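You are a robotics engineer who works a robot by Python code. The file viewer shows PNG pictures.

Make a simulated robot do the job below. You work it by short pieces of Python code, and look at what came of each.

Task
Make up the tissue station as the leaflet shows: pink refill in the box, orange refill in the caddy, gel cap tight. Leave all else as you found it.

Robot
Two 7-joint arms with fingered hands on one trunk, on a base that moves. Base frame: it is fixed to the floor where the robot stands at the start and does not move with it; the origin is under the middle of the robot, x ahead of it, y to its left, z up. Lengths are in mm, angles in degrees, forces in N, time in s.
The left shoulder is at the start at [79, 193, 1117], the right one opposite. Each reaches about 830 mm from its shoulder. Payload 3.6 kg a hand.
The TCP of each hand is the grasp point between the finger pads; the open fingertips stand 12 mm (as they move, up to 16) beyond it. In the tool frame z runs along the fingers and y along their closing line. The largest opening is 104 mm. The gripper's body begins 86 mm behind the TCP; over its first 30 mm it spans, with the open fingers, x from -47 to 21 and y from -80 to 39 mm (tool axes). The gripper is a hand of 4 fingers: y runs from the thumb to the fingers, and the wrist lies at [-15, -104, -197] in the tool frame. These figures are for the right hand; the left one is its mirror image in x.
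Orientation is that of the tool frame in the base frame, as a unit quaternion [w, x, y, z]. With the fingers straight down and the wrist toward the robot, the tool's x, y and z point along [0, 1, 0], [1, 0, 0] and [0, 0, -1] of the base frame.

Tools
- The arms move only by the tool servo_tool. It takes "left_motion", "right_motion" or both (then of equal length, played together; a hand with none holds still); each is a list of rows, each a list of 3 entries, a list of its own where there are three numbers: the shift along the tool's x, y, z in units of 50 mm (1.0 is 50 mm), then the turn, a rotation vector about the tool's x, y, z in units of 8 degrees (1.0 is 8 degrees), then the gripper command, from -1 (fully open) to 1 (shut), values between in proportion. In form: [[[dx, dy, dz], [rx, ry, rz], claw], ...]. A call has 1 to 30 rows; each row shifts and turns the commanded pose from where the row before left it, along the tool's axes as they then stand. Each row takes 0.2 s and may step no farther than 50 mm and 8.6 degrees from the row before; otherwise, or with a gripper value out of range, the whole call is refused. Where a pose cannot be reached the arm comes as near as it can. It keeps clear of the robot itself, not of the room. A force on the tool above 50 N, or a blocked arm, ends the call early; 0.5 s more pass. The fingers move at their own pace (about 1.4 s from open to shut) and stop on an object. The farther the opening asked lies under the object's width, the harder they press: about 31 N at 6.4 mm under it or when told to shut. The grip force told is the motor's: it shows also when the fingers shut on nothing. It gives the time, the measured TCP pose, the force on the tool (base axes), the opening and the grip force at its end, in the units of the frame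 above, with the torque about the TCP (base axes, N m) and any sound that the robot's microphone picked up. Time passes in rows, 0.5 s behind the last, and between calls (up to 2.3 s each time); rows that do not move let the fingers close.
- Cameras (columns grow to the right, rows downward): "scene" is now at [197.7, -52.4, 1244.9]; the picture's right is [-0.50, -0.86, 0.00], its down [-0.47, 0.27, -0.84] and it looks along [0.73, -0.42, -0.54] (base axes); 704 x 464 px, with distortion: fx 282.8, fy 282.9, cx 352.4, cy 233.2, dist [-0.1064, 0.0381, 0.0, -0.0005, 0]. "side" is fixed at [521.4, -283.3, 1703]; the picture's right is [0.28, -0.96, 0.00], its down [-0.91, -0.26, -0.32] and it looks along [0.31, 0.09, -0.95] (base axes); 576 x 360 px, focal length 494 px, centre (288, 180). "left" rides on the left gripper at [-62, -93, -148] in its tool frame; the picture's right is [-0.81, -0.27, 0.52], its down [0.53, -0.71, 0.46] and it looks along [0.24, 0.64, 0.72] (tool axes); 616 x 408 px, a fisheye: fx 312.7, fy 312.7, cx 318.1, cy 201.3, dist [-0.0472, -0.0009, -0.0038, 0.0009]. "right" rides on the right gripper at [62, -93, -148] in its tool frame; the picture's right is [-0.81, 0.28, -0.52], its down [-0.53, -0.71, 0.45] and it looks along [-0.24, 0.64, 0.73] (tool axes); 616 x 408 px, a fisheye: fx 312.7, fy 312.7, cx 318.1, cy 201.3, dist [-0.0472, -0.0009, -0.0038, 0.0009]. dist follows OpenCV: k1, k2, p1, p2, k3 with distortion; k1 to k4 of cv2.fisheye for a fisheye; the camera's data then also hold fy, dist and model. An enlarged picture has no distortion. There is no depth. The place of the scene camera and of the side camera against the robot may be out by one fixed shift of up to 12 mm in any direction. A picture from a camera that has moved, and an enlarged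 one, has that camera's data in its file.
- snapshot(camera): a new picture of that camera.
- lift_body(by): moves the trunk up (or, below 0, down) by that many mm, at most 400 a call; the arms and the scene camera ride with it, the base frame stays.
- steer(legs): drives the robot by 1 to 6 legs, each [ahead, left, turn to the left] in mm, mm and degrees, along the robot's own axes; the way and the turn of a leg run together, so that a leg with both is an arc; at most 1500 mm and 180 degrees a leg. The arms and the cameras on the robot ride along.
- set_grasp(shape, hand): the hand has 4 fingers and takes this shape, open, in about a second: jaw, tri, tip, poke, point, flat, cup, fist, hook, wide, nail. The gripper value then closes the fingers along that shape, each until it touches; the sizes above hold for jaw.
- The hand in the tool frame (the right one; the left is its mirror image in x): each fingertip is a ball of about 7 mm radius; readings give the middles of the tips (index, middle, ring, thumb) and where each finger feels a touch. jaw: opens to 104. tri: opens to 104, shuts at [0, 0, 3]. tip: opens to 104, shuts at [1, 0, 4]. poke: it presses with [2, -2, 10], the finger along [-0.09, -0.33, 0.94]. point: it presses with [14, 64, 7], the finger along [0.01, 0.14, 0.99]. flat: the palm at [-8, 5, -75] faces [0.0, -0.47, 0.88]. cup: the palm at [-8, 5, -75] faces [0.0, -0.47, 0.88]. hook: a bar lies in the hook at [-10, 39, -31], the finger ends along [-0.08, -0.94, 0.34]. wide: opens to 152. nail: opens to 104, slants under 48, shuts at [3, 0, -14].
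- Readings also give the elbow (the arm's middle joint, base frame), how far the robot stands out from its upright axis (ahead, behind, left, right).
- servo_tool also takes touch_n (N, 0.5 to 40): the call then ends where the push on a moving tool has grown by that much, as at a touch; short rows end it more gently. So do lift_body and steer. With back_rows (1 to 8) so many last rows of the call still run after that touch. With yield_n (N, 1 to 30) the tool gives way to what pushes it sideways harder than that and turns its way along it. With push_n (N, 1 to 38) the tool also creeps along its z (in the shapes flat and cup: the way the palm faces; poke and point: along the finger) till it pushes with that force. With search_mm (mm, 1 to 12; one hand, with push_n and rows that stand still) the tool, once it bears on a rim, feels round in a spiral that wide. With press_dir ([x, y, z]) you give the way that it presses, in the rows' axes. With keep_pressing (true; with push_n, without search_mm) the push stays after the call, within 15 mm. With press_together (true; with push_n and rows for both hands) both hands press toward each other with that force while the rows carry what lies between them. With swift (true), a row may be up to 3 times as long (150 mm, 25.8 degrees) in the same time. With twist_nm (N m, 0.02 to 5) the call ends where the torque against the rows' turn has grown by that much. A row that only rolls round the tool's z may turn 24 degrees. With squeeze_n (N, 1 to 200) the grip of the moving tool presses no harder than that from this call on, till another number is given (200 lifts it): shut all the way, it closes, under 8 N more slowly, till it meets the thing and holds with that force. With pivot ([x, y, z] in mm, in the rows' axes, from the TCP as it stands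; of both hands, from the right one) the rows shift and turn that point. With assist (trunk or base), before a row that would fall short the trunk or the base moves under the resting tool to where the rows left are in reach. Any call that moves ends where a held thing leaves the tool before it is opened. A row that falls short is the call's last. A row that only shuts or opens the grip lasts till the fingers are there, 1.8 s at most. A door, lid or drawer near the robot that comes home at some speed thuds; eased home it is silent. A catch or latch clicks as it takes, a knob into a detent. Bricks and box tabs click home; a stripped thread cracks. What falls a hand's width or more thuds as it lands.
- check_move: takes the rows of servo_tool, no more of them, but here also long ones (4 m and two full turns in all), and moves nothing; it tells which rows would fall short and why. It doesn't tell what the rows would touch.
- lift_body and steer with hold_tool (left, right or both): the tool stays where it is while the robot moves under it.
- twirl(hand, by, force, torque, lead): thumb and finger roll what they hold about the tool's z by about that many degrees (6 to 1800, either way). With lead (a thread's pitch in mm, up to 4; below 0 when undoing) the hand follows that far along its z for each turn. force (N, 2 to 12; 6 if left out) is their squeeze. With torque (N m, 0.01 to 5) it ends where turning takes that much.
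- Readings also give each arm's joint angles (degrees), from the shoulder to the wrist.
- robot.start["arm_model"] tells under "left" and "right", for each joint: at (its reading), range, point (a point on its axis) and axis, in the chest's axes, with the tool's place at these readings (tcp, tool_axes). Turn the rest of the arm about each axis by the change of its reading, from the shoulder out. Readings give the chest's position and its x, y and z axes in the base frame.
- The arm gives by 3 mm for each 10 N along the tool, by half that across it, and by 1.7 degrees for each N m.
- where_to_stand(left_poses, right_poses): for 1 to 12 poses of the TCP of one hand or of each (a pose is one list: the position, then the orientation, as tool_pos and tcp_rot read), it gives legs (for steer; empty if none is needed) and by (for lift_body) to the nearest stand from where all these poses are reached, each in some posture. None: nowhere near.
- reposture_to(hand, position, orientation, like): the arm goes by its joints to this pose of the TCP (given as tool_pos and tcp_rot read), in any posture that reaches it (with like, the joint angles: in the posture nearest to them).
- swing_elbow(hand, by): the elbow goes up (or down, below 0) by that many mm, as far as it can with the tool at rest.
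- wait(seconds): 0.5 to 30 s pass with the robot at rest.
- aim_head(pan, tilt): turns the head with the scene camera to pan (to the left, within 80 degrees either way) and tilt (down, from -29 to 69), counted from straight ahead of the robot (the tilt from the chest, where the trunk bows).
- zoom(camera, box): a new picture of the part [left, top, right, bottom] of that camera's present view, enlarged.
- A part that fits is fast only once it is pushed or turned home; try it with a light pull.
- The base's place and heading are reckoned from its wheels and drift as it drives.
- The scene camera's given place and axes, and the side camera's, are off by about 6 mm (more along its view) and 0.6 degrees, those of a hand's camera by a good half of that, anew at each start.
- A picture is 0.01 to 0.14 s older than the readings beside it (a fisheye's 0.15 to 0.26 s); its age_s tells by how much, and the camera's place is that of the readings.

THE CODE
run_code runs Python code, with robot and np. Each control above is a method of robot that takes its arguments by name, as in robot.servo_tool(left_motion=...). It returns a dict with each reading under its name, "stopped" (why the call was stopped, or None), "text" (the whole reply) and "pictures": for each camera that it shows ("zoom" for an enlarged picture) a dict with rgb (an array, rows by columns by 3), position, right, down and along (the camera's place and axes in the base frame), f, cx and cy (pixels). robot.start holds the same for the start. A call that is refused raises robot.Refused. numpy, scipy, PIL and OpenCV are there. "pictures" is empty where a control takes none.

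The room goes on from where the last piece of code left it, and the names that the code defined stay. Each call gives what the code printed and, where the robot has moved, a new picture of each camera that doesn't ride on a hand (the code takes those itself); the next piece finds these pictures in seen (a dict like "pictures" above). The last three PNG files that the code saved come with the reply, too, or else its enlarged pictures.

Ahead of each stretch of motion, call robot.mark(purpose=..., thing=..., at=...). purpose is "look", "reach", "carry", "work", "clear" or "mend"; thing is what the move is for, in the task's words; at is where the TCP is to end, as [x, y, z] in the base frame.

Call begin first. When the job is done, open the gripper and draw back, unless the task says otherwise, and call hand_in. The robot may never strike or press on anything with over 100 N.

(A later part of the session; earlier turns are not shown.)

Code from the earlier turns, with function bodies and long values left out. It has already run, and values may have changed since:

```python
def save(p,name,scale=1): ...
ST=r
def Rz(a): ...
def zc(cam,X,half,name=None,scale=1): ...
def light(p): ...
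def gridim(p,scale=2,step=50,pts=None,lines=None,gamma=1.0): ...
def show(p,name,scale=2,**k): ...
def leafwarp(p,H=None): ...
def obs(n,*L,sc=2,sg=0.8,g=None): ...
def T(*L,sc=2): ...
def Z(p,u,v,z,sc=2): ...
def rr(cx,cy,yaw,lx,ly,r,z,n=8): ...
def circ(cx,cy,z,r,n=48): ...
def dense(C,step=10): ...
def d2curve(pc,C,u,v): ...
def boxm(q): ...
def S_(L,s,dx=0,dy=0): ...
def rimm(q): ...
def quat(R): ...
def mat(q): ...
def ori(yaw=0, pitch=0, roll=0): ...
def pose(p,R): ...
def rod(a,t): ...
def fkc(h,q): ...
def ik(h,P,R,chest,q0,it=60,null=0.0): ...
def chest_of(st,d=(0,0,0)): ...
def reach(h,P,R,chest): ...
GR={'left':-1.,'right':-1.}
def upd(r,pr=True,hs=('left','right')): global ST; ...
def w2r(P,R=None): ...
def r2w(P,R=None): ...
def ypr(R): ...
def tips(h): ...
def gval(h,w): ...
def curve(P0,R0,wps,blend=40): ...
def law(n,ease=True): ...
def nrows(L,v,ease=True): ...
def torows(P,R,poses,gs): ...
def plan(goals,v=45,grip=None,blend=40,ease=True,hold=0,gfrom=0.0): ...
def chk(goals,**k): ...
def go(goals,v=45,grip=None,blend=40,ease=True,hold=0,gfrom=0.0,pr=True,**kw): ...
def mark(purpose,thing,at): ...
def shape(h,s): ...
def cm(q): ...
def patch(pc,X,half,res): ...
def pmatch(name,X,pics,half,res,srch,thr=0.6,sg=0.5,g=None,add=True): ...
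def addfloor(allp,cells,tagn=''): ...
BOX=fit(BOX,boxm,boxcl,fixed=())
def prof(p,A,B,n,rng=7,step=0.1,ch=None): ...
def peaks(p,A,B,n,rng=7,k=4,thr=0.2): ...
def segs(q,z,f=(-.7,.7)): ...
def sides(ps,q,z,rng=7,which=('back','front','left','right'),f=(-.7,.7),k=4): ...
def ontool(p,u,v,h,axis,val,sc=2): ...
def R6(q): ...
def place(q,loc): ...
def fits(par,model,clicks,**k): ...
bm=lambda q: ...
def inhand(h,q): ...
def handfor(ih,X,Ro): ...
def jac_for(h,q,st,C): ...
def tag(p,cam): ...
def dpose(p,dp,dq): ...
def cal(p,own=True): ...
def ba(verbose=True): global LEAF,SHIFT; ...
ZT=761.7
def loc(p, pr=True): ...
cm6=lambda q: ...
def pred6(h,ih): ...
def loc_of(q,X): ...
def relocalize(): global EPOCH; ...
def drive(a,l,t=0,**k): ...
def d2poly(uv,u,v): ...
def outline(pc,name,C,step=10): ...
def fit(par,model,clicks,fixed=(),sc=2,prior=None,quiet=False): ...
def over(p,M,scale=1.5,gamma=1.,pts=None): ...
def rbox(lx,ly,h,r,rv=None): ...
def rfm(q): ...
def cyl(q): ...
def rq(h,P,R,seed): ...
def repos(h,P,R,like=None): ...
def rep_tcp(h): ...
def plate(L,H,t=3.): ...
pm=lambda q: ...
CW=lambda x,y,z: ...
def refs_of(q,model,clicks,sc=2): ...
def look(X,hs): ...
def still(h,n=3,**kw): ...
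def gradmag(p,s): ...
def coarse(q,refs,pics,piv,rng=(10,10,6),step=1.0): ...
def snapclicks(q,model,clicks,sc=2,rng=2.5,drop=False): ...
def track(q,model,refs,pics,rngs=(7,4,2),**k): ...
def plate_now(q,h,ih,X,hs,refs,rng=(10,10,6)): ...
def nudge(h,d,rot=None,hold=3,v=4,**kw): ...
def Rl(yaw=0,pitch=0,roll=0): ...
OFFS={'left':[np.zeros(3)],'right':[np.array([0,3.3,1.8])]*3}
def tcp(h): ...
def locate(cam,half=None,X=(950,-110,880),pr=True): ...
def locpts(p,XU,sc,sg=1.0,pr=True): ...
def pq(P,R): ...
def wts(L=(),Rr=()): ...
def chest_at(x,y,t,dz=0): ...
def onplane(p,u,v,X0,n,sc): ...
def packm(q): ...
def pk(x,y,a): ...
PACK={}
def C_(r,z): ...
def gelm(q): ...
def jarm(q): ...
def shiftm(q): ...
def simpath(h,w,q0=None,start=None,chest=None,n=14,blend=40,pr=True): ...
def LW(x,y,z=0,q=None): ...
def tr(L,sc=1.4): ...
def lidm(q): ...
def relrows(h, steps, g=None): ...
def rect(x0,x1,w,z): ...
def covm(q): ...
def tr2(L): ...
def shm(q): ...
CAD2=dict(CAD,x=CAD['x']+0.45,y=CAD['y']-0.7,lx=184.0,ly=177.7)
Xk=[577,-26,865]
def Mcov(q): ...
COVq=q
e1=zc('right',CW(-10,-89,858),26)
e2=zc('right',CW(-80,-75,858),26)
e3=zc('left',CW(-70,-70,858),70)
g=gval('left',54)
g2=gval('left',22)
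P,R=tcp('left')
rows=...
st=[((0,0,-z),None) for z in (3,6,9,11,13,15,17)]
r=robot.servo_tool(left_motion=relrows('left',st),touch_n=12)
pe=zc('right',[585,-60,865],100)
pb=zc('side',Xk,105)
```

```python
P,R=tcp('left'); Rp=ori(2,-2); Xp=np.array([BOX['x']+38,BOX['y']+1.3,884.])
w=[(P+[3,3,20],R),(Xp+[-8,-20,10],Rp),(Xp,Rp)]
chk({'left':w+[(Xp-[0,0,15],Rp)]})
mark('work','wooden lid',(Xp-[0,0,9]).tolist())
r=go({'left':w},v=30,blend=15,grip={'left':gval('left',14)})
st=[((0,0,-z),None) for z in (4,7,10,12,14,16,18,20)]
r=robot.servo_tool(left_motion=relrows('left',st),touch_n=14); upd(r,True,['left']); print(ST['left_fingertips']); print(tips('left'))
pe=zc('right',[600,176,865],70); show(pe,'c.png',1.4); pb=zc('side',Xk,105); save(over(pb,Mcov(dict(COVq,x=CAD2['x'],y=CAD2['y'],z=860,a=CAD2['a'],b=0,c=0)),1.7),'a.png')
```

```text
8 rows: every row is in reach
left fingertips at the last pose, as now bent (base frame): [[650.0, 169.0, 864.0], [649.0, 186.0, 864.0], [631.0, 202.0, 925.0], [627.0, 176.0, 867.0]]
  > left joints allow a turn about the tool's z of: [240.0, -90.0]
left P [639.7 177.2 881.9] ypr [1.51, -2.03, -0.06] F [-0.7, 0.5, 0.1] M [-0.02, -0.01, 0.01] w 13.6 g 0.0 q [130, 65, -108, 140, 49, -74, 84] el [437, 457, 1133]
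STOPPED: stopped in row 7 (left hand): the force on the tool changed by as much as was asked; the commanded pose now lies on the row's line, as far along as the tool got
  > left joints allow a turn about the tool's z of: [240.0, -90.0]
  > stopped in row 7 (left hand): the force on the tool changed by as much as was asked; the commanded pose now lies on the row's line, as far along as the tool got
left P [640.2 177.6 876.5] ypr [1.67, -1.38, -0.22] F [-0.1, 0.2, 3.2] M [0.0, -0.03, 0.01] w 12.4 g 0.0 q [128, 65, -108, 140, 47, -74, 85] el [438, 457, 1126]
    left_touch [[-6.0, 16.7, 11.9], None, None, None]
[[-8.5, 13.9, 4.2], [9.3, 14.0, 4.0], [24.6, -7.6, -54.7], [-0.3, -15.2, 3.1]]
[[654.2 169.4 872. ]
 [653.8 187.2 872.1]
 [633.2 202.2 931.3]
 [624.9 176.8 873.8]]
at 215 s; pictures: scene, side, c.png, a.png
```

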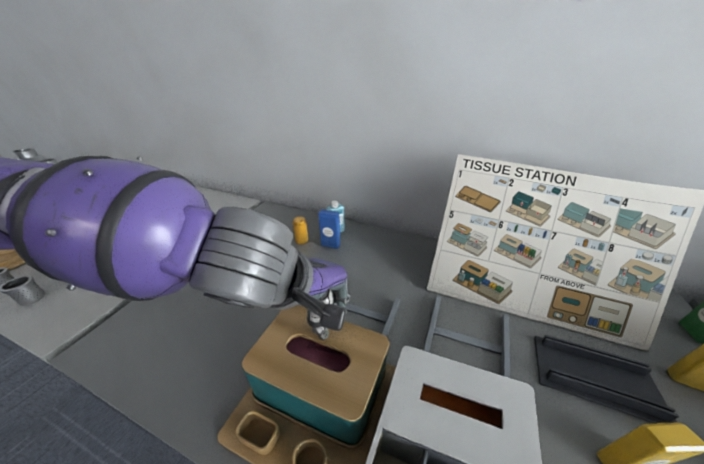

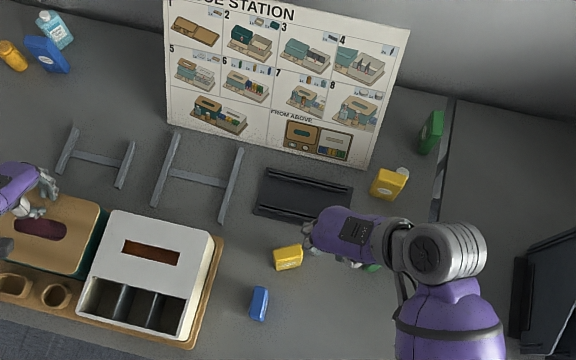

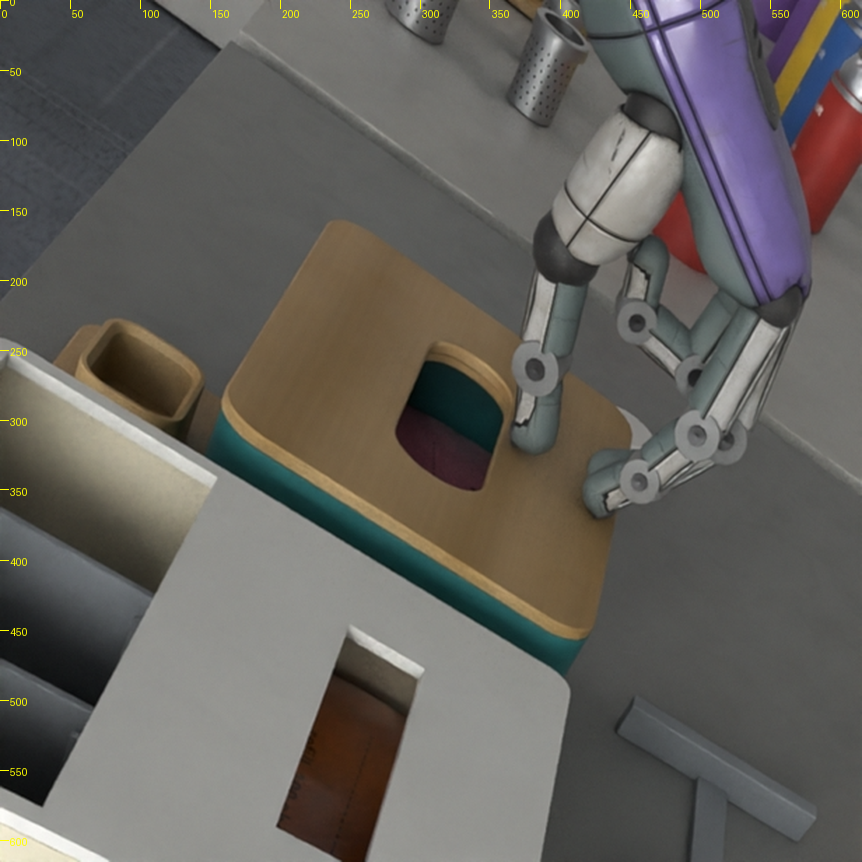

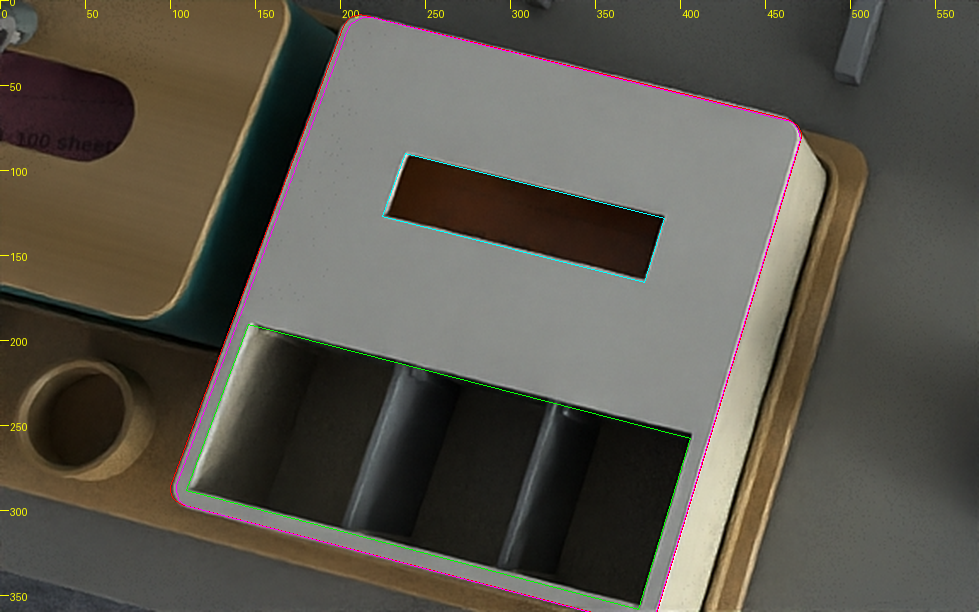

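```python
r=robot.servo_tool(left_motion=[[[0,0,0],[0,0,0],GR['left']]]*6,push_n=22); upd(r,True,['left']); print(ST['left_fingertips'])
PL,RL=tcp('left'); P,R=tcp('right')
def pack_top(q): return np.array([q['x'],q['y'],ZT+104.])
qb=PACK['blueF']; qy=PACK['yelF']
GB=pack_top(qb)+[0,0,-5.2]; RB=ori(qb['a']-90,5,-10)
GY=pack_top(qy)+[0,0,-5.0]; RY=ori(qy['a']-90,2,10)
wl=[(PL+[0,0,25],RL),(np.array([800,280,915.]),RB),(GB+[-10,0,50],RB),(GB+[0,0,24],RB)]
wr=[(np.array([800,-380,935.]),RY),(GY+[0,0,50],RY),(GY+[0,0,24],RY)]
chk({'left':wl+[(GB,RB)],'right':wr+[(GY,RY)]})
def slotX(y,z,x=-57.0): return Rz(CAD2['a'])@np.array([x,y,0])+[CAD2['x'],CAD2['y'],z]
RBp=ori(CAD2['a']-90,5,-10); RYp=ori(CAD2['a']+90,2,10)
print('L'); o=simpath('left',wl+[(GB,RB),(GB+[-20,0,115],RB),(np.array([680,200,985.]),ori(-45,5,-10)),(slotX(70,980),RBp),(slotX(70,875),RBp)],n=14)
print('R'); o=simpath('right',wr+[(GY,RY),(GY+[-10,0,118],RY),(np.array([660,-220,990.]),ori(45,2,10)),(slotX(-14,980),RYp),(slotX(-14,875),RYp)],n=14)
```

```text
> left joints allow a turn about the tool's z of: [240.0, -90.0]
left P [641.6 175.6 876.5] ypr [1.83, -1.06, -0.23] F [2.8, 1.4, 20.3] M [-0.1, -0.16, 0.04] w 14.8 g 0.0 q [128, 65, -108, 140, 46, -74, 86] el [436, 457, 1128]
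    left_mean force [1.92, 0.72, 18.6]
    left_touch [[-6.2, 14.7, 12.0], [13.3, 12.2, 12.3], None, [-3.4, -18.8, 12.3]]
[[-7.9, 13.1, 3.1], [9.3, 14.0, 4.0], [24.6, -7.6, -54.7], [-0.3, -15.2, 3.1]]
16 rows: every row is in reach
left fingertips at the last pose, as now bent (base frame): [[952.0, 337.0, 842.0], [951.0, 354.0, 839.0], [923.0, 376.0, 893.0], [923.0, 342.0, 839.0]]
right fingertips at the last pose, as now bent (base frame): [[876.0, -385.0, 857.0], [875.0, -402.0, 854.0], [848.0, -427.0, 909.0], [840.0, -392.0, 855.0]]
L
[642 176 876] True q [128, 65, -108, 140, 47, -74, 85] el [440, 454, 1128] wr [540, 188, 1075]
[692 209 906] True q [132, 69, -105, 130, 53, -67, 75] el [419, 465, 1135] wr [583, 229, 1100]
[763 255 912] True q [131, 69, -105, 114, 58, -54, 65] el [419, 465, 1133] wr [643, 285, 1098]
[837 297 914] True q [129, 63, -104, 93, 69, -45, 51] el [449, 448, 1133] wr [711, 331, 1096]
[914 333 911] True q [125, 50, -102, 64, 87, -41, 28] el [503, 405, 1125] wr [788, 368, 1093]
[941 342 872] True q [118, 43, -99, 48, 95, -37, 15] el [529, 374, 1099] wr [815, 377, 1054]
[925 341 954] True q [128, 48, -100, 58, 92, -46, 21] el [511, 396, 1140] wr [799, 376, 1136]
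[871 312 978] True q [132, 57, -98, 76, 94, -49, 17] el [471, 431, 1148] wr [754, 370, 1159]
[803 272 980] True q [132, 66, -97, 92, 99, -50, 9] el [433, 457, 1144] wr [704, 357, 1162]
[735 232 983] True q [133, 72, -95, 105, 105, -53, 0] el [405, 471, 1139] wr [661, 339, 1165]
[670 189 984] True q [132, 75, -93, 115, 111, -55, -8] el [390, 477, 1137] wr [625, 311, 1166]
[615 136 983] True q [132, 72, -92, 124, 115, -55, -13] el [401, 473, 1139] wr [602, 266, 1165]
[560  83 981] True q [131, 66, -92, 131, 118, -54, -15] el [430, 459, 1143] wr [580, 212, 1163]
[520  44 958] True q [129, 59, -93, 135, 115, -51, -16] el [464, 438, 1139] wr [563, 166, 1140]
[518  42 875] True q [119, 58, -101, 134, 103, -43, -20] el [470, 434, 1105] wr [563, 164, 1057]
R
[ 674 -314  965] True q [91, 71, -44, 94, 116, -87, -57] el [398, -488, 1074] wr [669, -429, 1156]
[ 699 -328  959] True q [90, 72, -45, 93, 112, -78, -45] el [390, -491, 1075] wr [666, -443, 1148]
[ 725 -341  953] True q [90, 73, -46, 93, 106, -70, -31] el [386, -493, 1076] wr [664, -447, 1140]
[ 751 -354  947] True q [90, 73, -48, 93, 97, -64, -14] el [387, -493, 1076] wr [666, -445, 1133]
[ 777 -368  940] True q [91, 71, -50, 92, 86, -61, 6] el [394, -490, 1073] wr [674, -436, 1127]
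[ 811 -382  930] True q [94, 67, -52, 87, 74, -62, 22] el [418, -478, 1066] wr [698, -427, 1118]
[ 859 -393  869] True q [92, 57, -53, 70, 73, -55, 13] el [457, -448, 1040] wr [746, -437, 1057]
[ 851 -392  950] True q [100, 59, -52, 74, 74, -66, 15] el [457, -455, 1069] wr [737, -436, 1138]
[ 801 -349  982] True q [100, 65, -50, 88, 82, -70, 12] el [431, -473, 1077] wr [699, -416, 1169]
[ 735 -288  986] True q [96, 70, -48, 103, 92, -70, 6] el [404, -487, 1080] wr [657, -381, 1173]
[ 669 -227  989] True q [94, 72, -46, 115, 100, -71, 0] el [394, -491, 1082] wr [621, -339, 1177]
[ 617 -165  987] True q [95, 67, -47, 123, 105, -73, -4] el [415, -480, 1072] wr [603, -285, 1175]
[ 567 -101  983] True q [97, 58, -49, 129, 106, -76, -5] el [458, -452, 1057] wr [589, -221, 1171]
[525 -47 967] True q [97, 46, -54, 132, 104, -77, -6] el [500, -411, 1038] wr [575, -157, 1155]
[521 -42 875] True q [86, 48, -61, 131, 92, -70, -15] el [475, -415, 995] wr [574, -151, 1063]
at 216 s; pictures: scene, side
```

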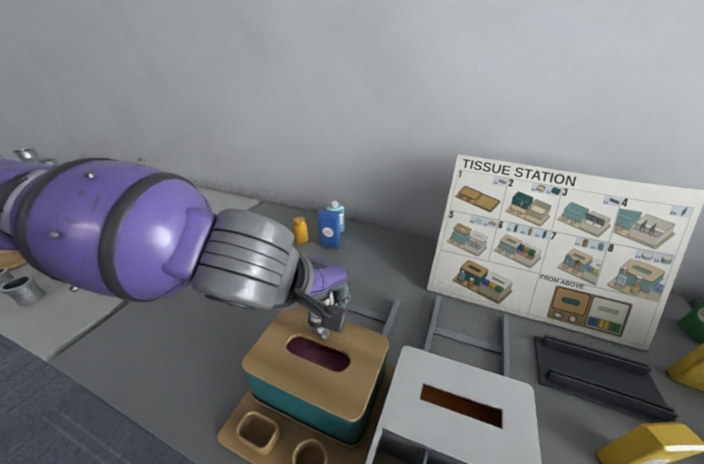

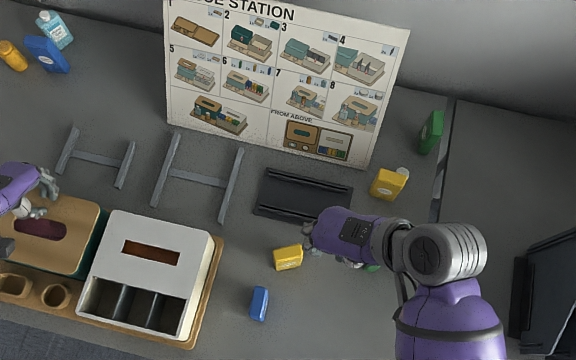

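```python
OFFS['right']=[np.array([-0.2,0.8,2.8])]
Rd=ori(92,4,3); Xd=slotX(-29.6,856.5); Td=Xd-Rd@np.array([0,16.7,4]); print(Td)
up=np.array([0,0,15.])
wl=[(PL+[0,0,40],RL),(np.array([800,280,915.])+up,RB),(GB+[-10,0,50]+up,RB),(GB+[0,0,26]+up,RB)]
wr=[(np.array([560,-150,950.]),Rd),(Td+[0,0,45],Rd),(Td+[0,0,14],Rd)]
chk({'left':wl,'right':wr+[(Td,Rd)]})
mark('work','short divider',Td.tolist())
r=go({'left':wl,'right':wr},v=40,blend=20,grip={'left':gval('left',40)},gfrom=0.2,hold=1)
tp=tips('right'); print([loc_of(CAD2,X) for X in tp]); print(tips('left'))
dv={'d2':np.array([slotX(-29.6,848.5,-88),slotX(-29.6,848.5,-26)]),'d1':np.array([slotX(28.65,848.5,-88),slotX(28.65,848.5,-26)])}
pr_=zc('right',Xd,100); save(over(pr_,dv,1.4,gamma=0.7,pts=tp),'a.png'); pb=zc('side',Xd,50); save(over(pb,dv,1.4,gamma=0.7,pts=tp),'b.png')
pc_=zc('side',GB,50); save(over(pc_,packm(qb),1.4,gamma=0.8,pts=tips('left')),'c.png')
```

```text
[522.5 -74.5 859.3]
11 rows: every row is in reach
left fingertips at the last pose, as now bent (base frame): [[953.0, 337.0, 883.0], [952.0, 353.0, 880.0], [924.0, 376.0, 934.0], [924.0, 341.0, 880.0]]
right fingertips at the last pose, as now bent (base frame): [[512.0, -58.0, 855.0], [530.0, -57.0, 854.0], [550.0, -84.0, 911.0], [522.0, -92.0, 853.0]]
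  > left joints allow a turn about the tool's z of: [20.0, -60.0]
  > right joints allow a turn about the tool's z of: [10.0, -190.0]
left P [941.2 342.6 885. ] ypr [6.9, 3.98, -9.67] F [0.0, 0.4, -0.4] M [0.0, -0.01, -0.03] w 38.3 g 0.1 q [118, 43, -96, 48, 93, -40, 16] el [529, 376, 1107]
right P [522.7 -73.8 874.8] ypr [92.01, 3.95, 2.91] F [-0.4, -0.6, -0.5] M [0.03, -0.02, 0.0] w 21.6 g 0.1 q [81, 58, -58, 137, 90, -64, -22] el [434, -447, 1007]
[array([-65.5, -29.1, 872.1]), array([-48. , -28.7, 871.9]), array([-28.9, -56.7, 928.4]), array([-56.6, -63.8, 870.3])]
[[969.9 336.4 884.9]
 [967.4 354.3 880.7]
 [926.3 374.5 934.1]
 [913.8 339.6 880.2]]
at 220 s; pictures: scene, side, a.png, b.png, c.png
```

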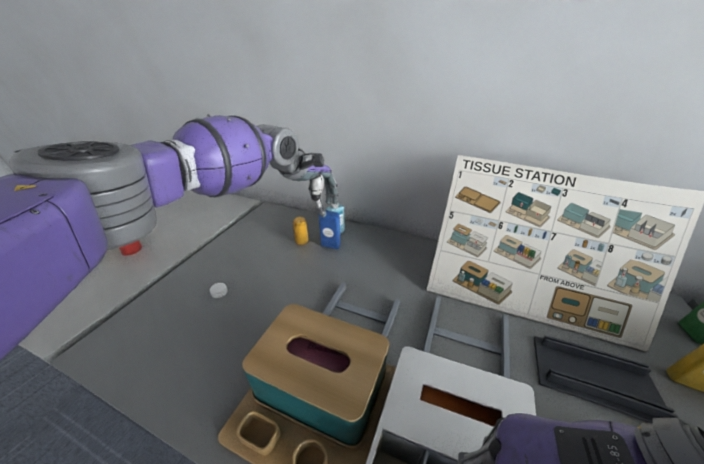

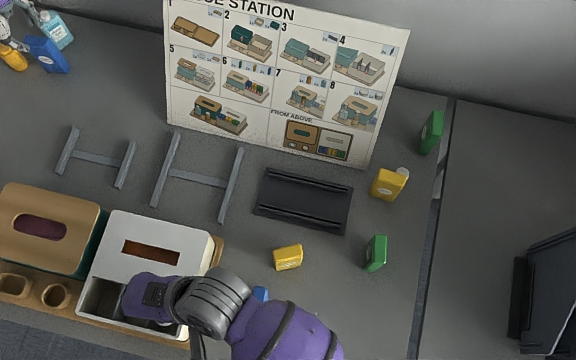

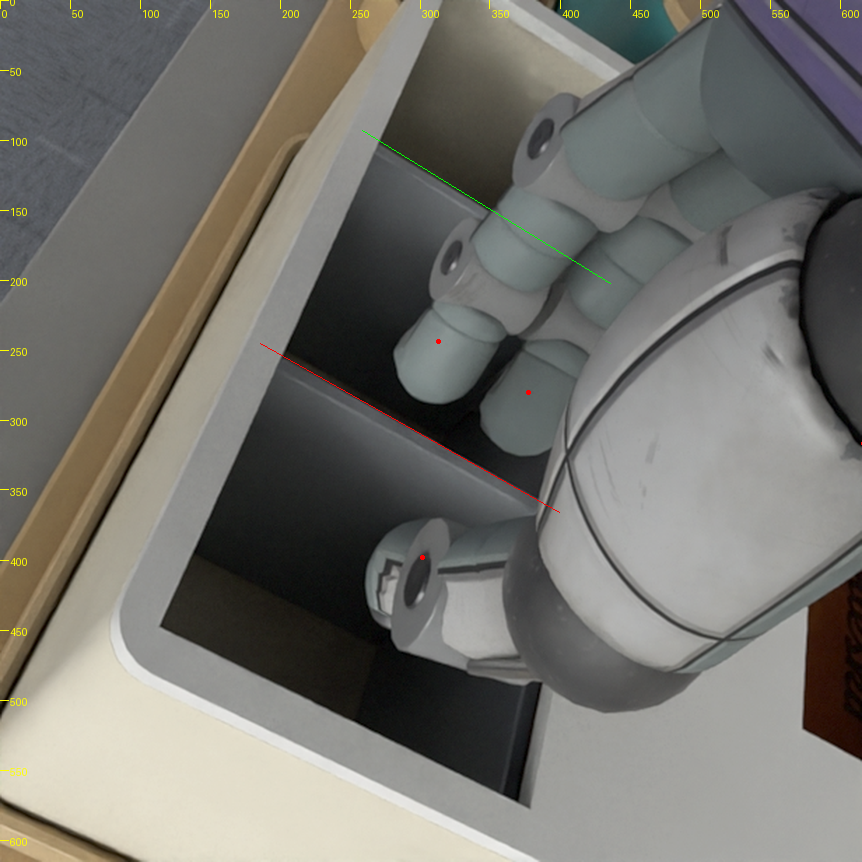

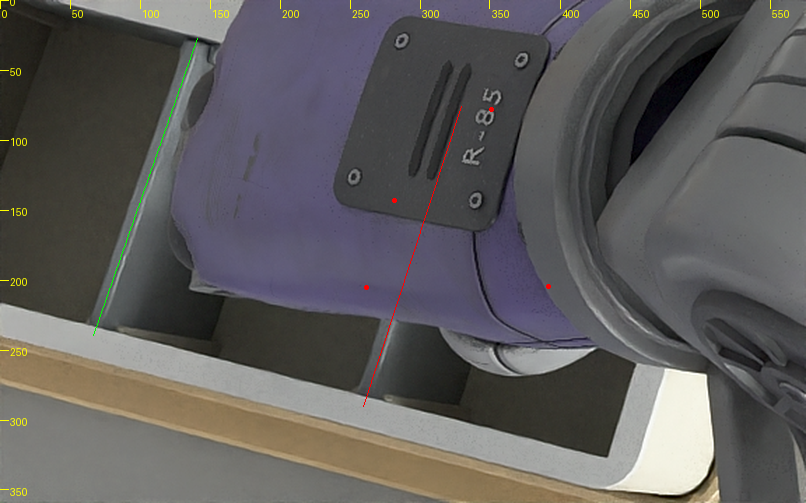

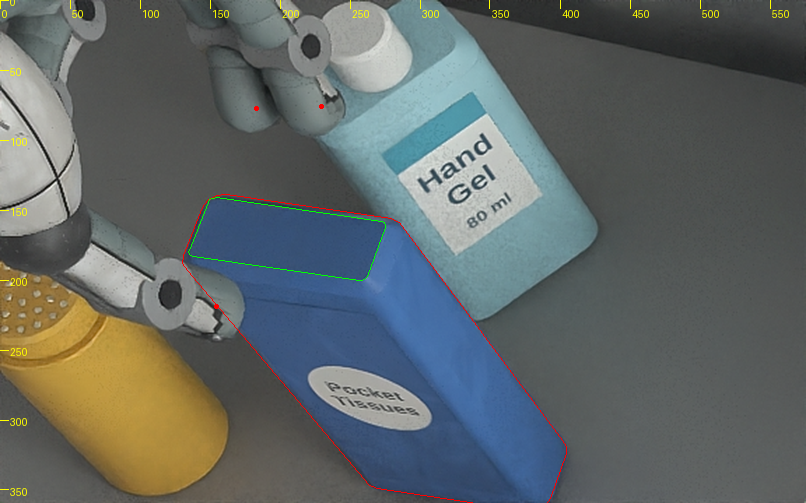

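```python
st=[((0,0.6,-z),None) for z in (4,8,11,13,15,17,19)]
r=robot.servo_tool(right_motion=relrows('right',st),touch_n=3); upd(r,True,['right'])
print([loc_of(CAD2,X) for X in tips('right')])
if r.get('stopped'):
    r=robot.servo_tool(right_motion=[[[0,0,0],[0,0,0],GR['right']]]*5,push_n=16,press_dir=(tcp('right')[1].T@np.array([0,0,-1.])).tolist()); upd(r,True,['right'])
    print([loc_of(CAD2,X) for X in tips('right')])
pr_=zc('right',Xd,100); save(over(pr_,dv,1.4,gamma=0.7,pts=tips('right')),'a.png')
```

```text
STOPPED: stopped in row 6 (right hand): the force on the tool changed by as much as was asked; the commanded pose now lies on the row's line, as far along as the tool got
  > right joints allow a turn about the tool's z of: [20.0, -190.0]
  > stopped in row 6 (right hand): the force on the tool changed by as much as was asked; the commanded pose now lies on the row's line, as far along as the tool got
right P [521.9 -73.9 861.9] ypr [92.02, 3.95, 2.8] F [-0.1, -0.4, 3.0] M [0.04, -0.05, -0.03] w 21.7 g 0.0 q [79, 58, -59, 136, 88, -63, -23] el [429, -450, 1002]
    right_touch [None, [-12.7, 14.7, 11.1], None, None]
[array([-66.3, -29.2, 859.2]), array([-48.8, -28.8, 859.1]), array([-29.8, -56.8, 915.6]), array([-57.4, -63.9, 857.4])]
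  > right joints allow a turn about the tool's z of: [20.0, -190.0]
right P [524.2 -72.6 860.3] ypr [92.25, 4.74, 2.32] F [-0.8, -0.5, 15.6] M [0.22, -0.16, 0.02] w 21.8 g 0.1 q [78, 58, -59, 136, 88, -62, -24] el [430, -452, 1007]
    right_mean force [-0.54, 0.16, 12.35]
    right_touch [None, [-14.1, 12.3, 9.6], None, None]
[array([-64. , -28. , 857.7]), array([-46.2, -29. , 859. ]), array([-27.8, -56.2, 914.1]), array([-55. , -62.6, 855.5])]
at 223 s; pictures: scene, side, a.png
```

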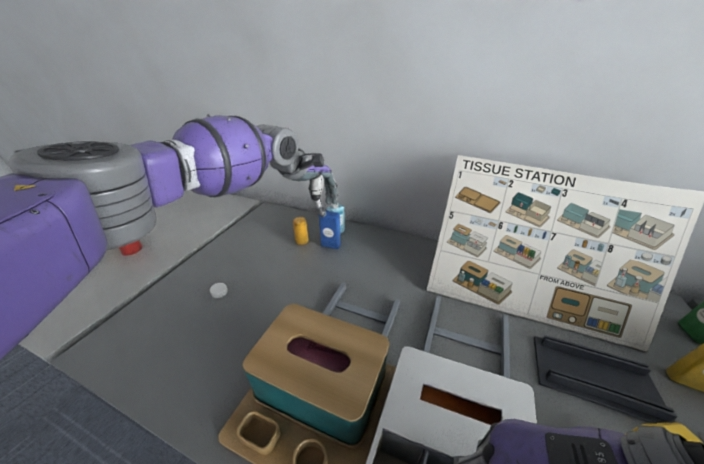

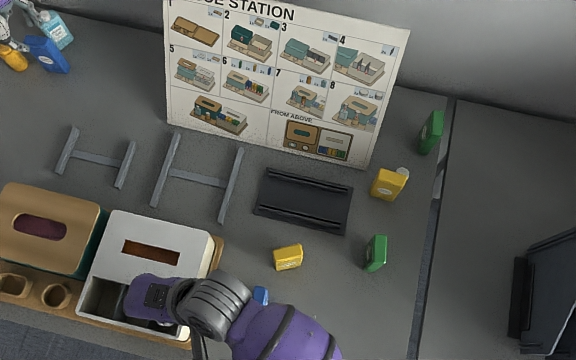

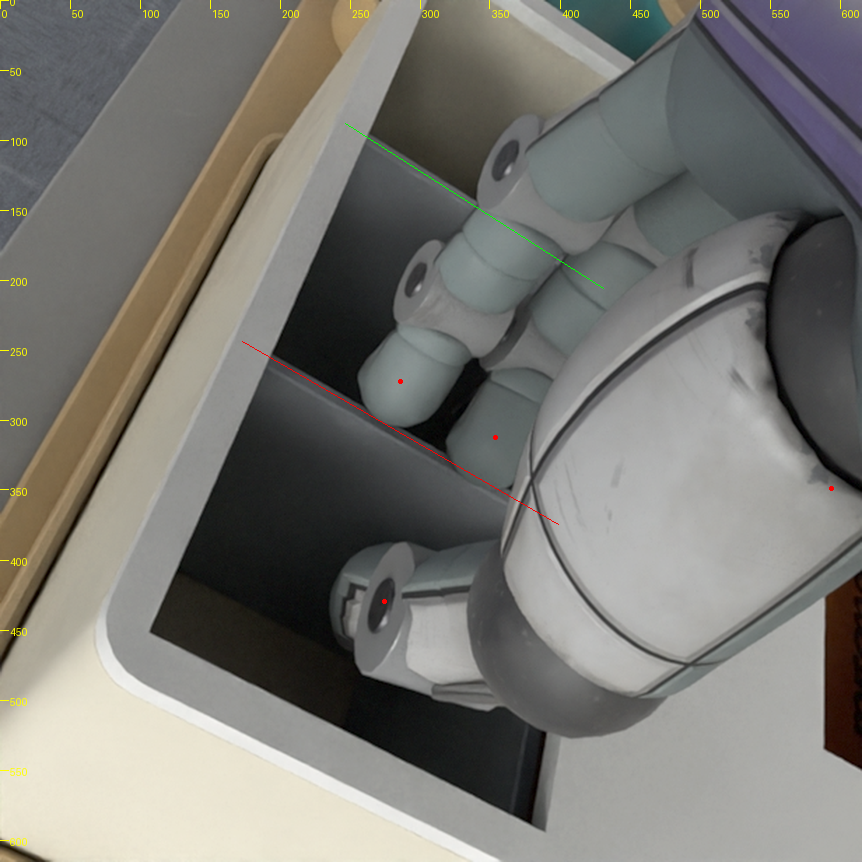

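```python
import re
def cmd_off(h):
    t=robot.check_move(**{h+'_motion':[[[0,0,0],[0,0,0],GR[h]]]})['text']
    a=np.array(eval(re.search(h+r' fingertips at the last pose.*?: (\[\[.*\]\])',t).group(1)))
    b=np.array(ST[h+'_fingertips'])@mat(ST[h+'_tcp_rot']).T+ST[h+'_tool_pos']
    return (a-b).mean(0)
do=cmd_off('right'); print(do,cmd_off('left'))
P,R=tcp('right'); PL,RL=tcp('left')
wr=[(P+[0,0,50]-do,R),(np.array([600,-150,950.])-do,ori(70,3,6)),(np.array([800,-370,940.])-do,RY),(GY+[0,0,50]-do,RY),(GY+[0,0,24]-do,RY)]
GB2=GB+[0.3,-1.5,0]
wl=[(GB2+[0,0,14],RB),(GB2,RB)]
chk({'left':wl,'right':wr})
mark('reach','pocket tissue packs',GY.tolist())
r=go({'left':wl,'right':wr},v=42,blend=20,grip={'right':gval('right',40)},gfrom=0.25,hold=1)
pc_=zc('side',GB,50); save(over(pc_,packm(qb),1.4,gamma=0.8,pts=tips('left')),'a.png')
pa=zc('scene',GB,40); save(over(pa,packm(qb),1.2,gamma=0.8,pts=tips('left')),'b.png')
pr_=zc('right',GY,100); save(over(pr_,packm(qy),1.3,gamma=0.8,pts=tips('right')),'c.png')
print(tips('left'),tips('right'))
```

```text
[-1.3 -0.8 -7. ] [ 0.6  0.6 -0.7]
18 rows: every row is in reach
left fingertips at the last pose, as now bent (base frame): [[970.0, 335.0, 858.0], [969.0, 353.0, 855.0], [927.0, 374.0, 907.0], [915.0, 338.0, 853.0]]
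right fingertips at the last pose, as now bent (base frame): [[874.0, -385.0, 880.0], [872.0, -403.0, 879.0], [847.0, -426.0, 934.0], [839.0, -392.0, 879.0]]
  > left joints allow a turn about the tool's z of: [0.0, -60.0]
  > right joints allow a turn about the tool's z of: [100.0, -50.0]
left P [944.2 342.6 859.7] ypr [6.97, 4.69, -9.96] F [-0.9, 0.1, 0.6] M [0.01, 0.05, 0.01] w 38.3 g 0.1 q [115, 41, -95, 45, 94, -37, 14] el [534, 366, 1086]
right P [ 857.8 -392.5  885.7] ypr [-2.68, 1.57, 9.12] F [0.2, -0.1, 0.6] M [0.0, 0.0, 0.01] w 40.2 g 0.0 q [92, 56, -51, 71, 71, -58, 14] el [459, -449, 1044]
[[972.9 336.5 860. ]
 [970.4 354.3 855.7]
 [928.6 374.6 908.5]
 [916.8 339.6 854.5]] [[ 885.7 -385.2  884.2]
 [ 884.6 -402.4  881.2]
 [ 847.7 -425.4  936.4]
 [ 829.6 -391.3  882.2]]
at 227 s; pictures: scene, side, a.png, b.png, c.png
```

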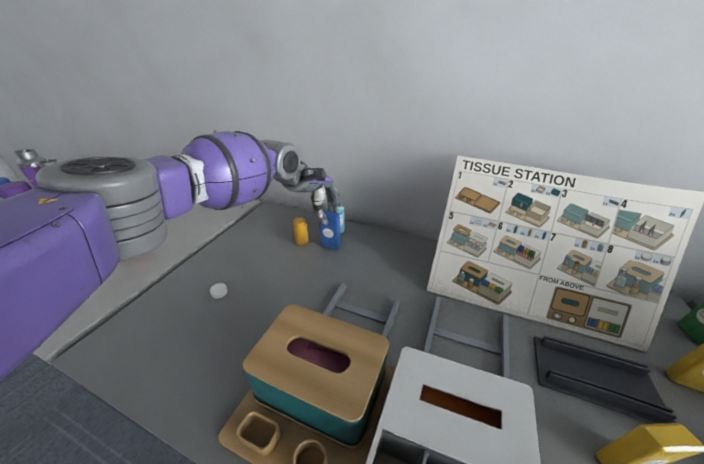

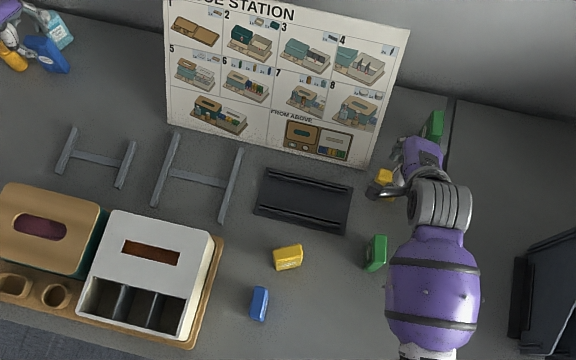

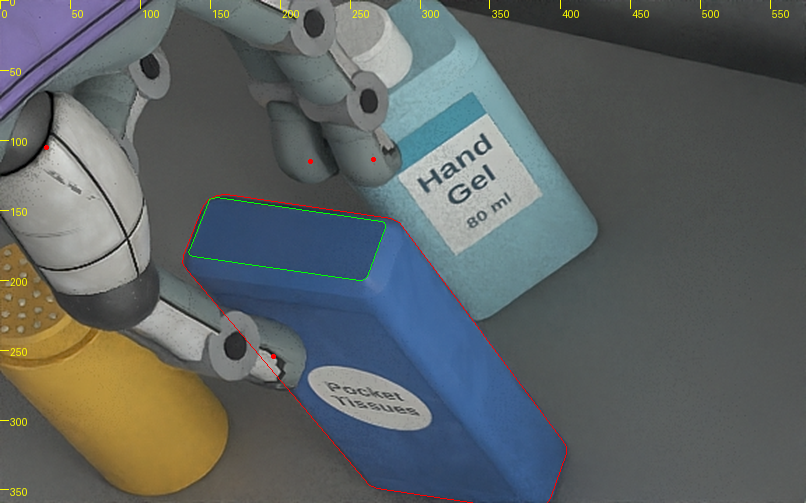

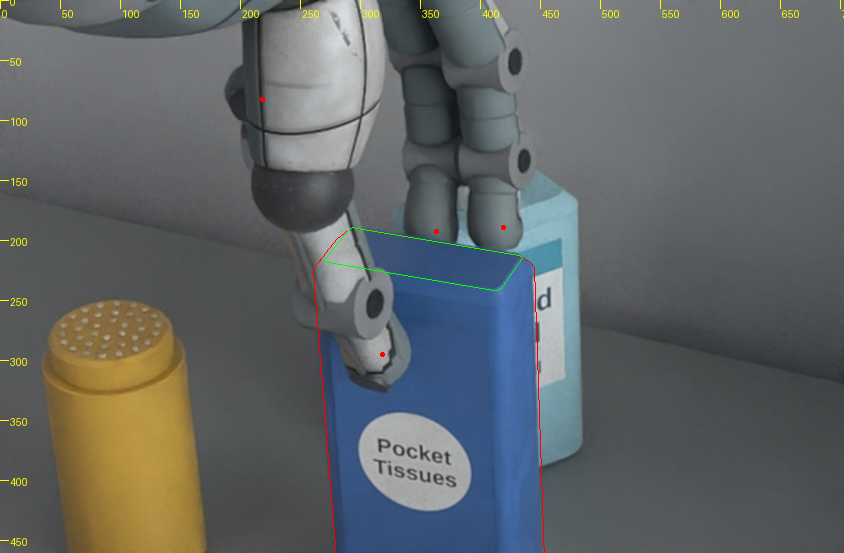

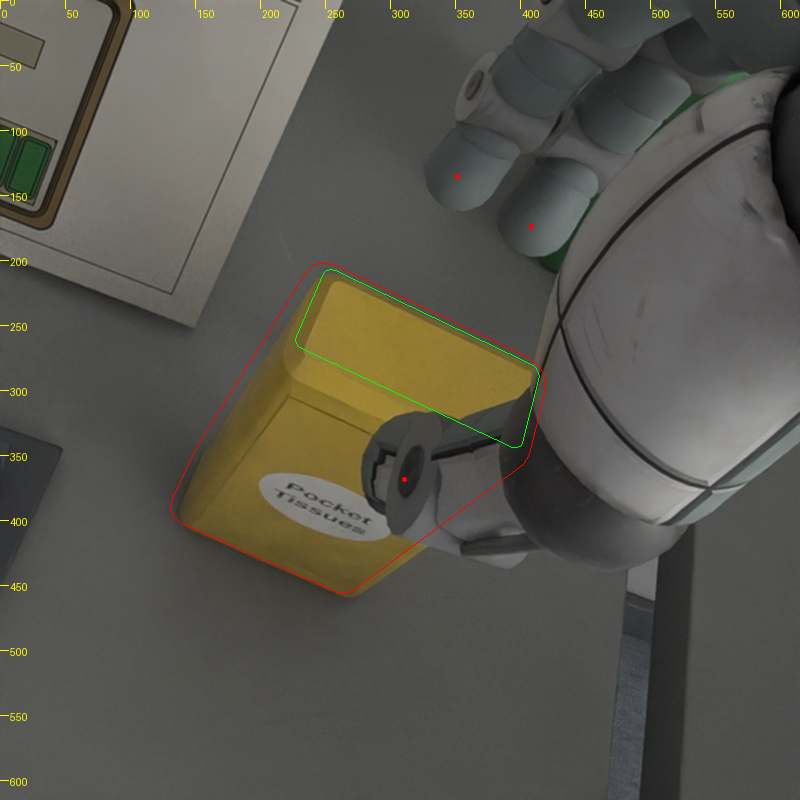

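```python
stL=[((-1.3*t,-2*t,-1.2*t),None) for t in (0.2,0.5,0.8,1,1)]
stR=[((0.5*t,-0.7*t,-26.5*t),None) for t in (0.15,0.45,0.75,0.95,1)]
r=robot.servo_tool(left_motion=relrows('left',stL),right_motion=relrows('right',stR)); upd(r,False)
z=[[[0,0,0],[0,0,0],1]]
r=robot.servo_tool(left_motion=z,right_motion=z,squeeze_n=8); GR.update(left=1,right=1); upd(r,True)
print(ST['left_fingertips'],ST['right_fingertips'])
pc_=zc('side',GB,50); save(over(pc_,packm(qb),1.4,gamma=0.8,pts=tips('left')),'a.png')
pl_=zc('left',GB,110); save(over(pl_,packm(qb),1.2,gamma=0.8,pts=tips('left')),'b.png')
pr_=zc('right',GY,110); save(over(pr_,packm(qy),1.2,gamma=0.8,pts=tips('right')),'c.png')
```

```text
> left joints allow a turn about the tool's z of: [0.0, -60.0]
  > right joints allow a turn about the tool's z of: [100.0, -40.0]
left P [943.  339.6 858.1] ypr [6.97, 4.61, -10.04] F [0.9, 0.4, 0.7] M [0.0, 0.01, -0.01] w 18.9 g 8.3 q [115, 41, -95, 46, 93, -37, 15] el [530, 368, 1091]
    left_mean force [-0.18, -0.25, -0.11]
    left_touch [[-8.5, 11.6, 4.1], [9.0, 11.2, 2.7], None, [0.0, -12.1, 3.3]]
right P [ 858.5 -392.1  859.3] ypr [-2.76, 1.56, 9.13] F [-0.3, -0.5, 1.2] M [0.01, -0.02, -0.03] w 18.9 g 7.3 q [89, 55, -51, 70, 70, -55, 13] el [457, -444, 1032]
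    right_mean force [-0.06, -0.16, 0.33]
    right_touch [[9.0, 10.1, 3.2], [-9.3, 8.7, 3.8], None, [0.2, -13.1, 3.2]]
[[-8.5, 16.3, 4.3], [7.3, 15.8, 3.3], [25.6, -6.5, -61.8], [0.1, -17.8, 3.0]] [[8.2, 14.9, 4.3], [-8.5, 14.4, 3.9], [-25.5, -7.4, -60.7], [0.0, -19.5, 2.8]]
at 230 s; pictures: scene, side, a.png, b.png, c.png
```

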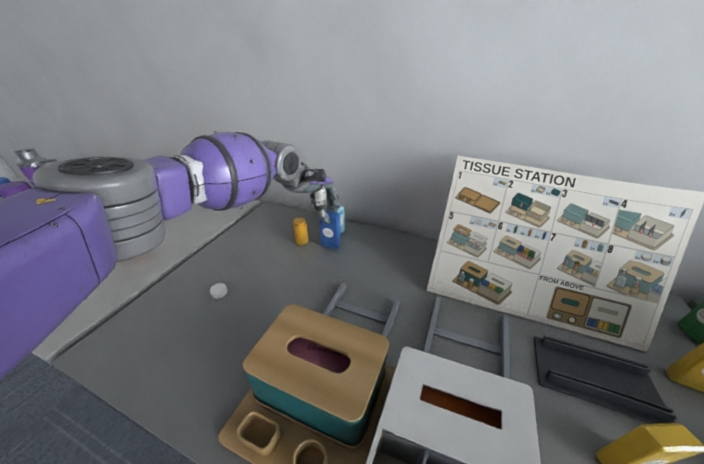

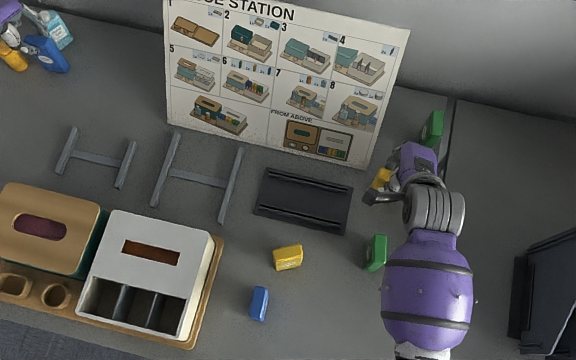

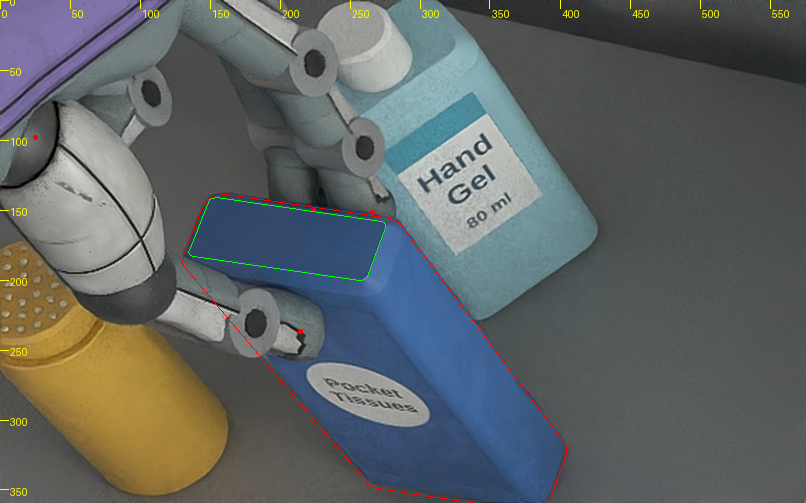

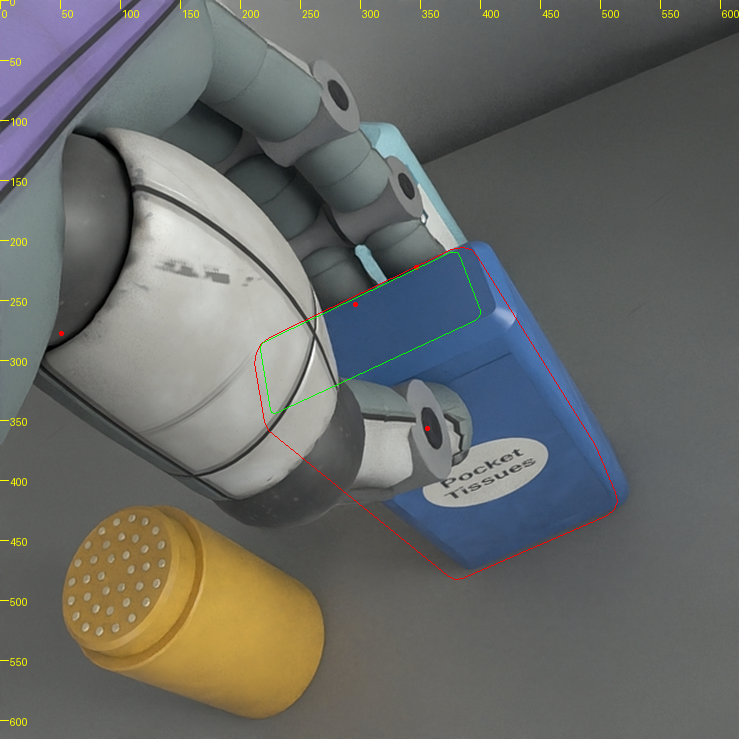

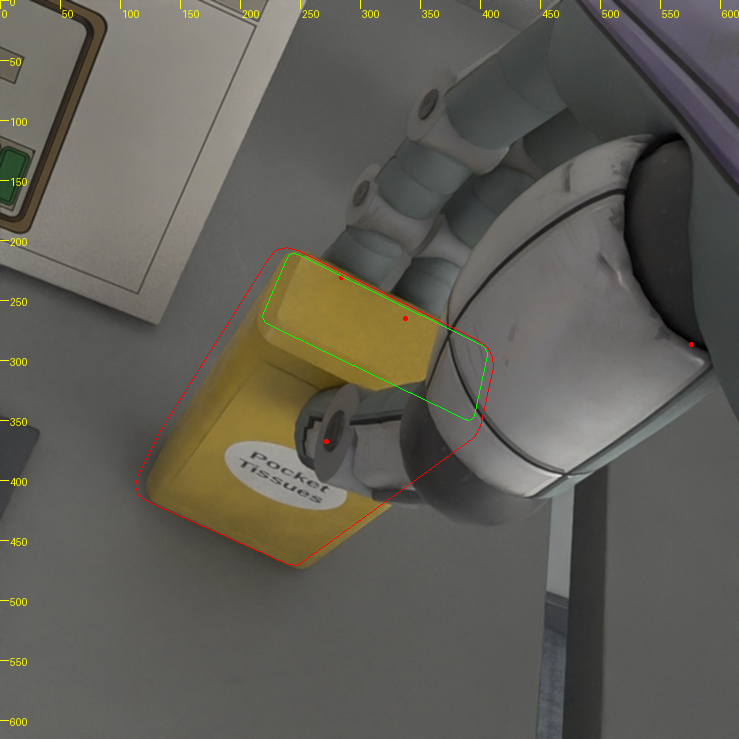

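```python
IHB=inhand('left',qb); IHY=inhand('right',qy)
PL,RL=tcp('left'); P,R=tcp('right')
PhB,RhB=handfor(IHB,slotX(44.0,873),Rz(CAD2['a'])); print(PhB,ypr(RhB))
PhY,RhY=handfor(IHY,slotX(-13.5,873),Rz(CAD2['a']+180)); print(PhY,ypr(RhY))
wl=[(PL+[-8,0,50],RL),(np.array([830,290,975.]),ori(-10,5,-10)),(np.array([650,170,988.]),ori(-60,5,-10)),(PhB+[5,8,14],RhB),(PhB,RhB)]
wr=[(P+[-3,0,60],R),(P+[-25,10,125],R),(np.array([690,-255,990.]),ori(45,2,10)),(np.array([600,-200,988.]),ori(70,2,10))]
chk({'left':wl+[(PhB-[0,0,97],RhB)],'right':wr})
mark('carry','blue pack',(PhB-[0,0,97]).tolist())
r=go({'left':wl,'right':wr},v=42,blend=30,hold=1)
r=robot.aim_head(pan=0,tilt=54); upd(r,False)
locate('scene')
def qin(h,ih,q): return dict(q,**pred6(h,ih))
q=qin('left',IHB,qb); Xs=slotX(44,890)
def Mwin(): 
    M=covm(dict(COVq,x=CAD2['x']+0.8,y=CAD2['y'],z=860,a=CAD2['a'],b=0,c=0))
    return {'win':M['win'],'d2':np.array([slotX(-29.0,848.5,-88),slotX(-29.0,848.5,-26)]),'d1':np.array([slotX(29.2,848.5,-88),slotX(29.2,848.5,-26)])}
pa=zc('scene',Xs,110); pb=zc('side',Xs,60); pl_=zc('left',Xs,110)
M=dict(packm(q)); M.update(Mwin())
save(over(pa,M,1.4,gamma=0.8),'a.png'); save(over(pb,M,1.6,gamma=0.8),'b.png'); save(over(pl_,M,1.3,gamma=0.8),'c.png')
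```

```text
[516.2  16.2 969.4] [-87.74, 4.61, -10.04]
[520.5 -41.9 970.6] [91.96, 1.56, 9.13]
20 rows: every row is in reach
left fingertips at the last pose, as now bent (base frame): [[505.0, 1.0, 867.0], [521.0, 1.0, 865.0], [548.0, 30.0, 925.0], [512.0, 35.0, 864.0]]
right fingertips at the last pose, as now bent (base frame): [[596.0, -185.0, 984.0], [612.0, -192.0, 981.0], [629.0, -223.0, 1040.0], [592.0, -220.0, 982.0]]
  > left joints allow a turn about the tool's z of: [190.0, -20.0]
  > right joints allow a turn about the tool's z of: [200.0, -160.0]
left P [514.4  16.5 966.3] ypr [-87.83, 4.54, -9.85] F [1.2, 0.2, -0.6] M [0.0, -0.02, 0.0] w 18.9 g 7.9 q [126, 54, -90, 136, 110, -51, -8] el [486, 416, 1140]
    left_touch [[-8.4, 11.1, 3.9], [8.9, 11.5, 3.6], None, [-0.4, -11.4, 2.6]]
right P [ 600.4 -201.8  988.8] ypr [70.08, 2.2, 10.06] F [-0.7, 0.3, 0.1] M [0.02, -0.04, 0.0] w 18.6 g 8.2 q [89, 72, -43, 120, 114, -77, -22] el [391, -489, 1080]
    right_touch [[9.0, 10.1, 3.1], [-9.3, 8.9, 4.1], None, [0.0, -13.6, 2.7]]
at 236 s; pictures: scene, side, a.png, b.png, c.png
```

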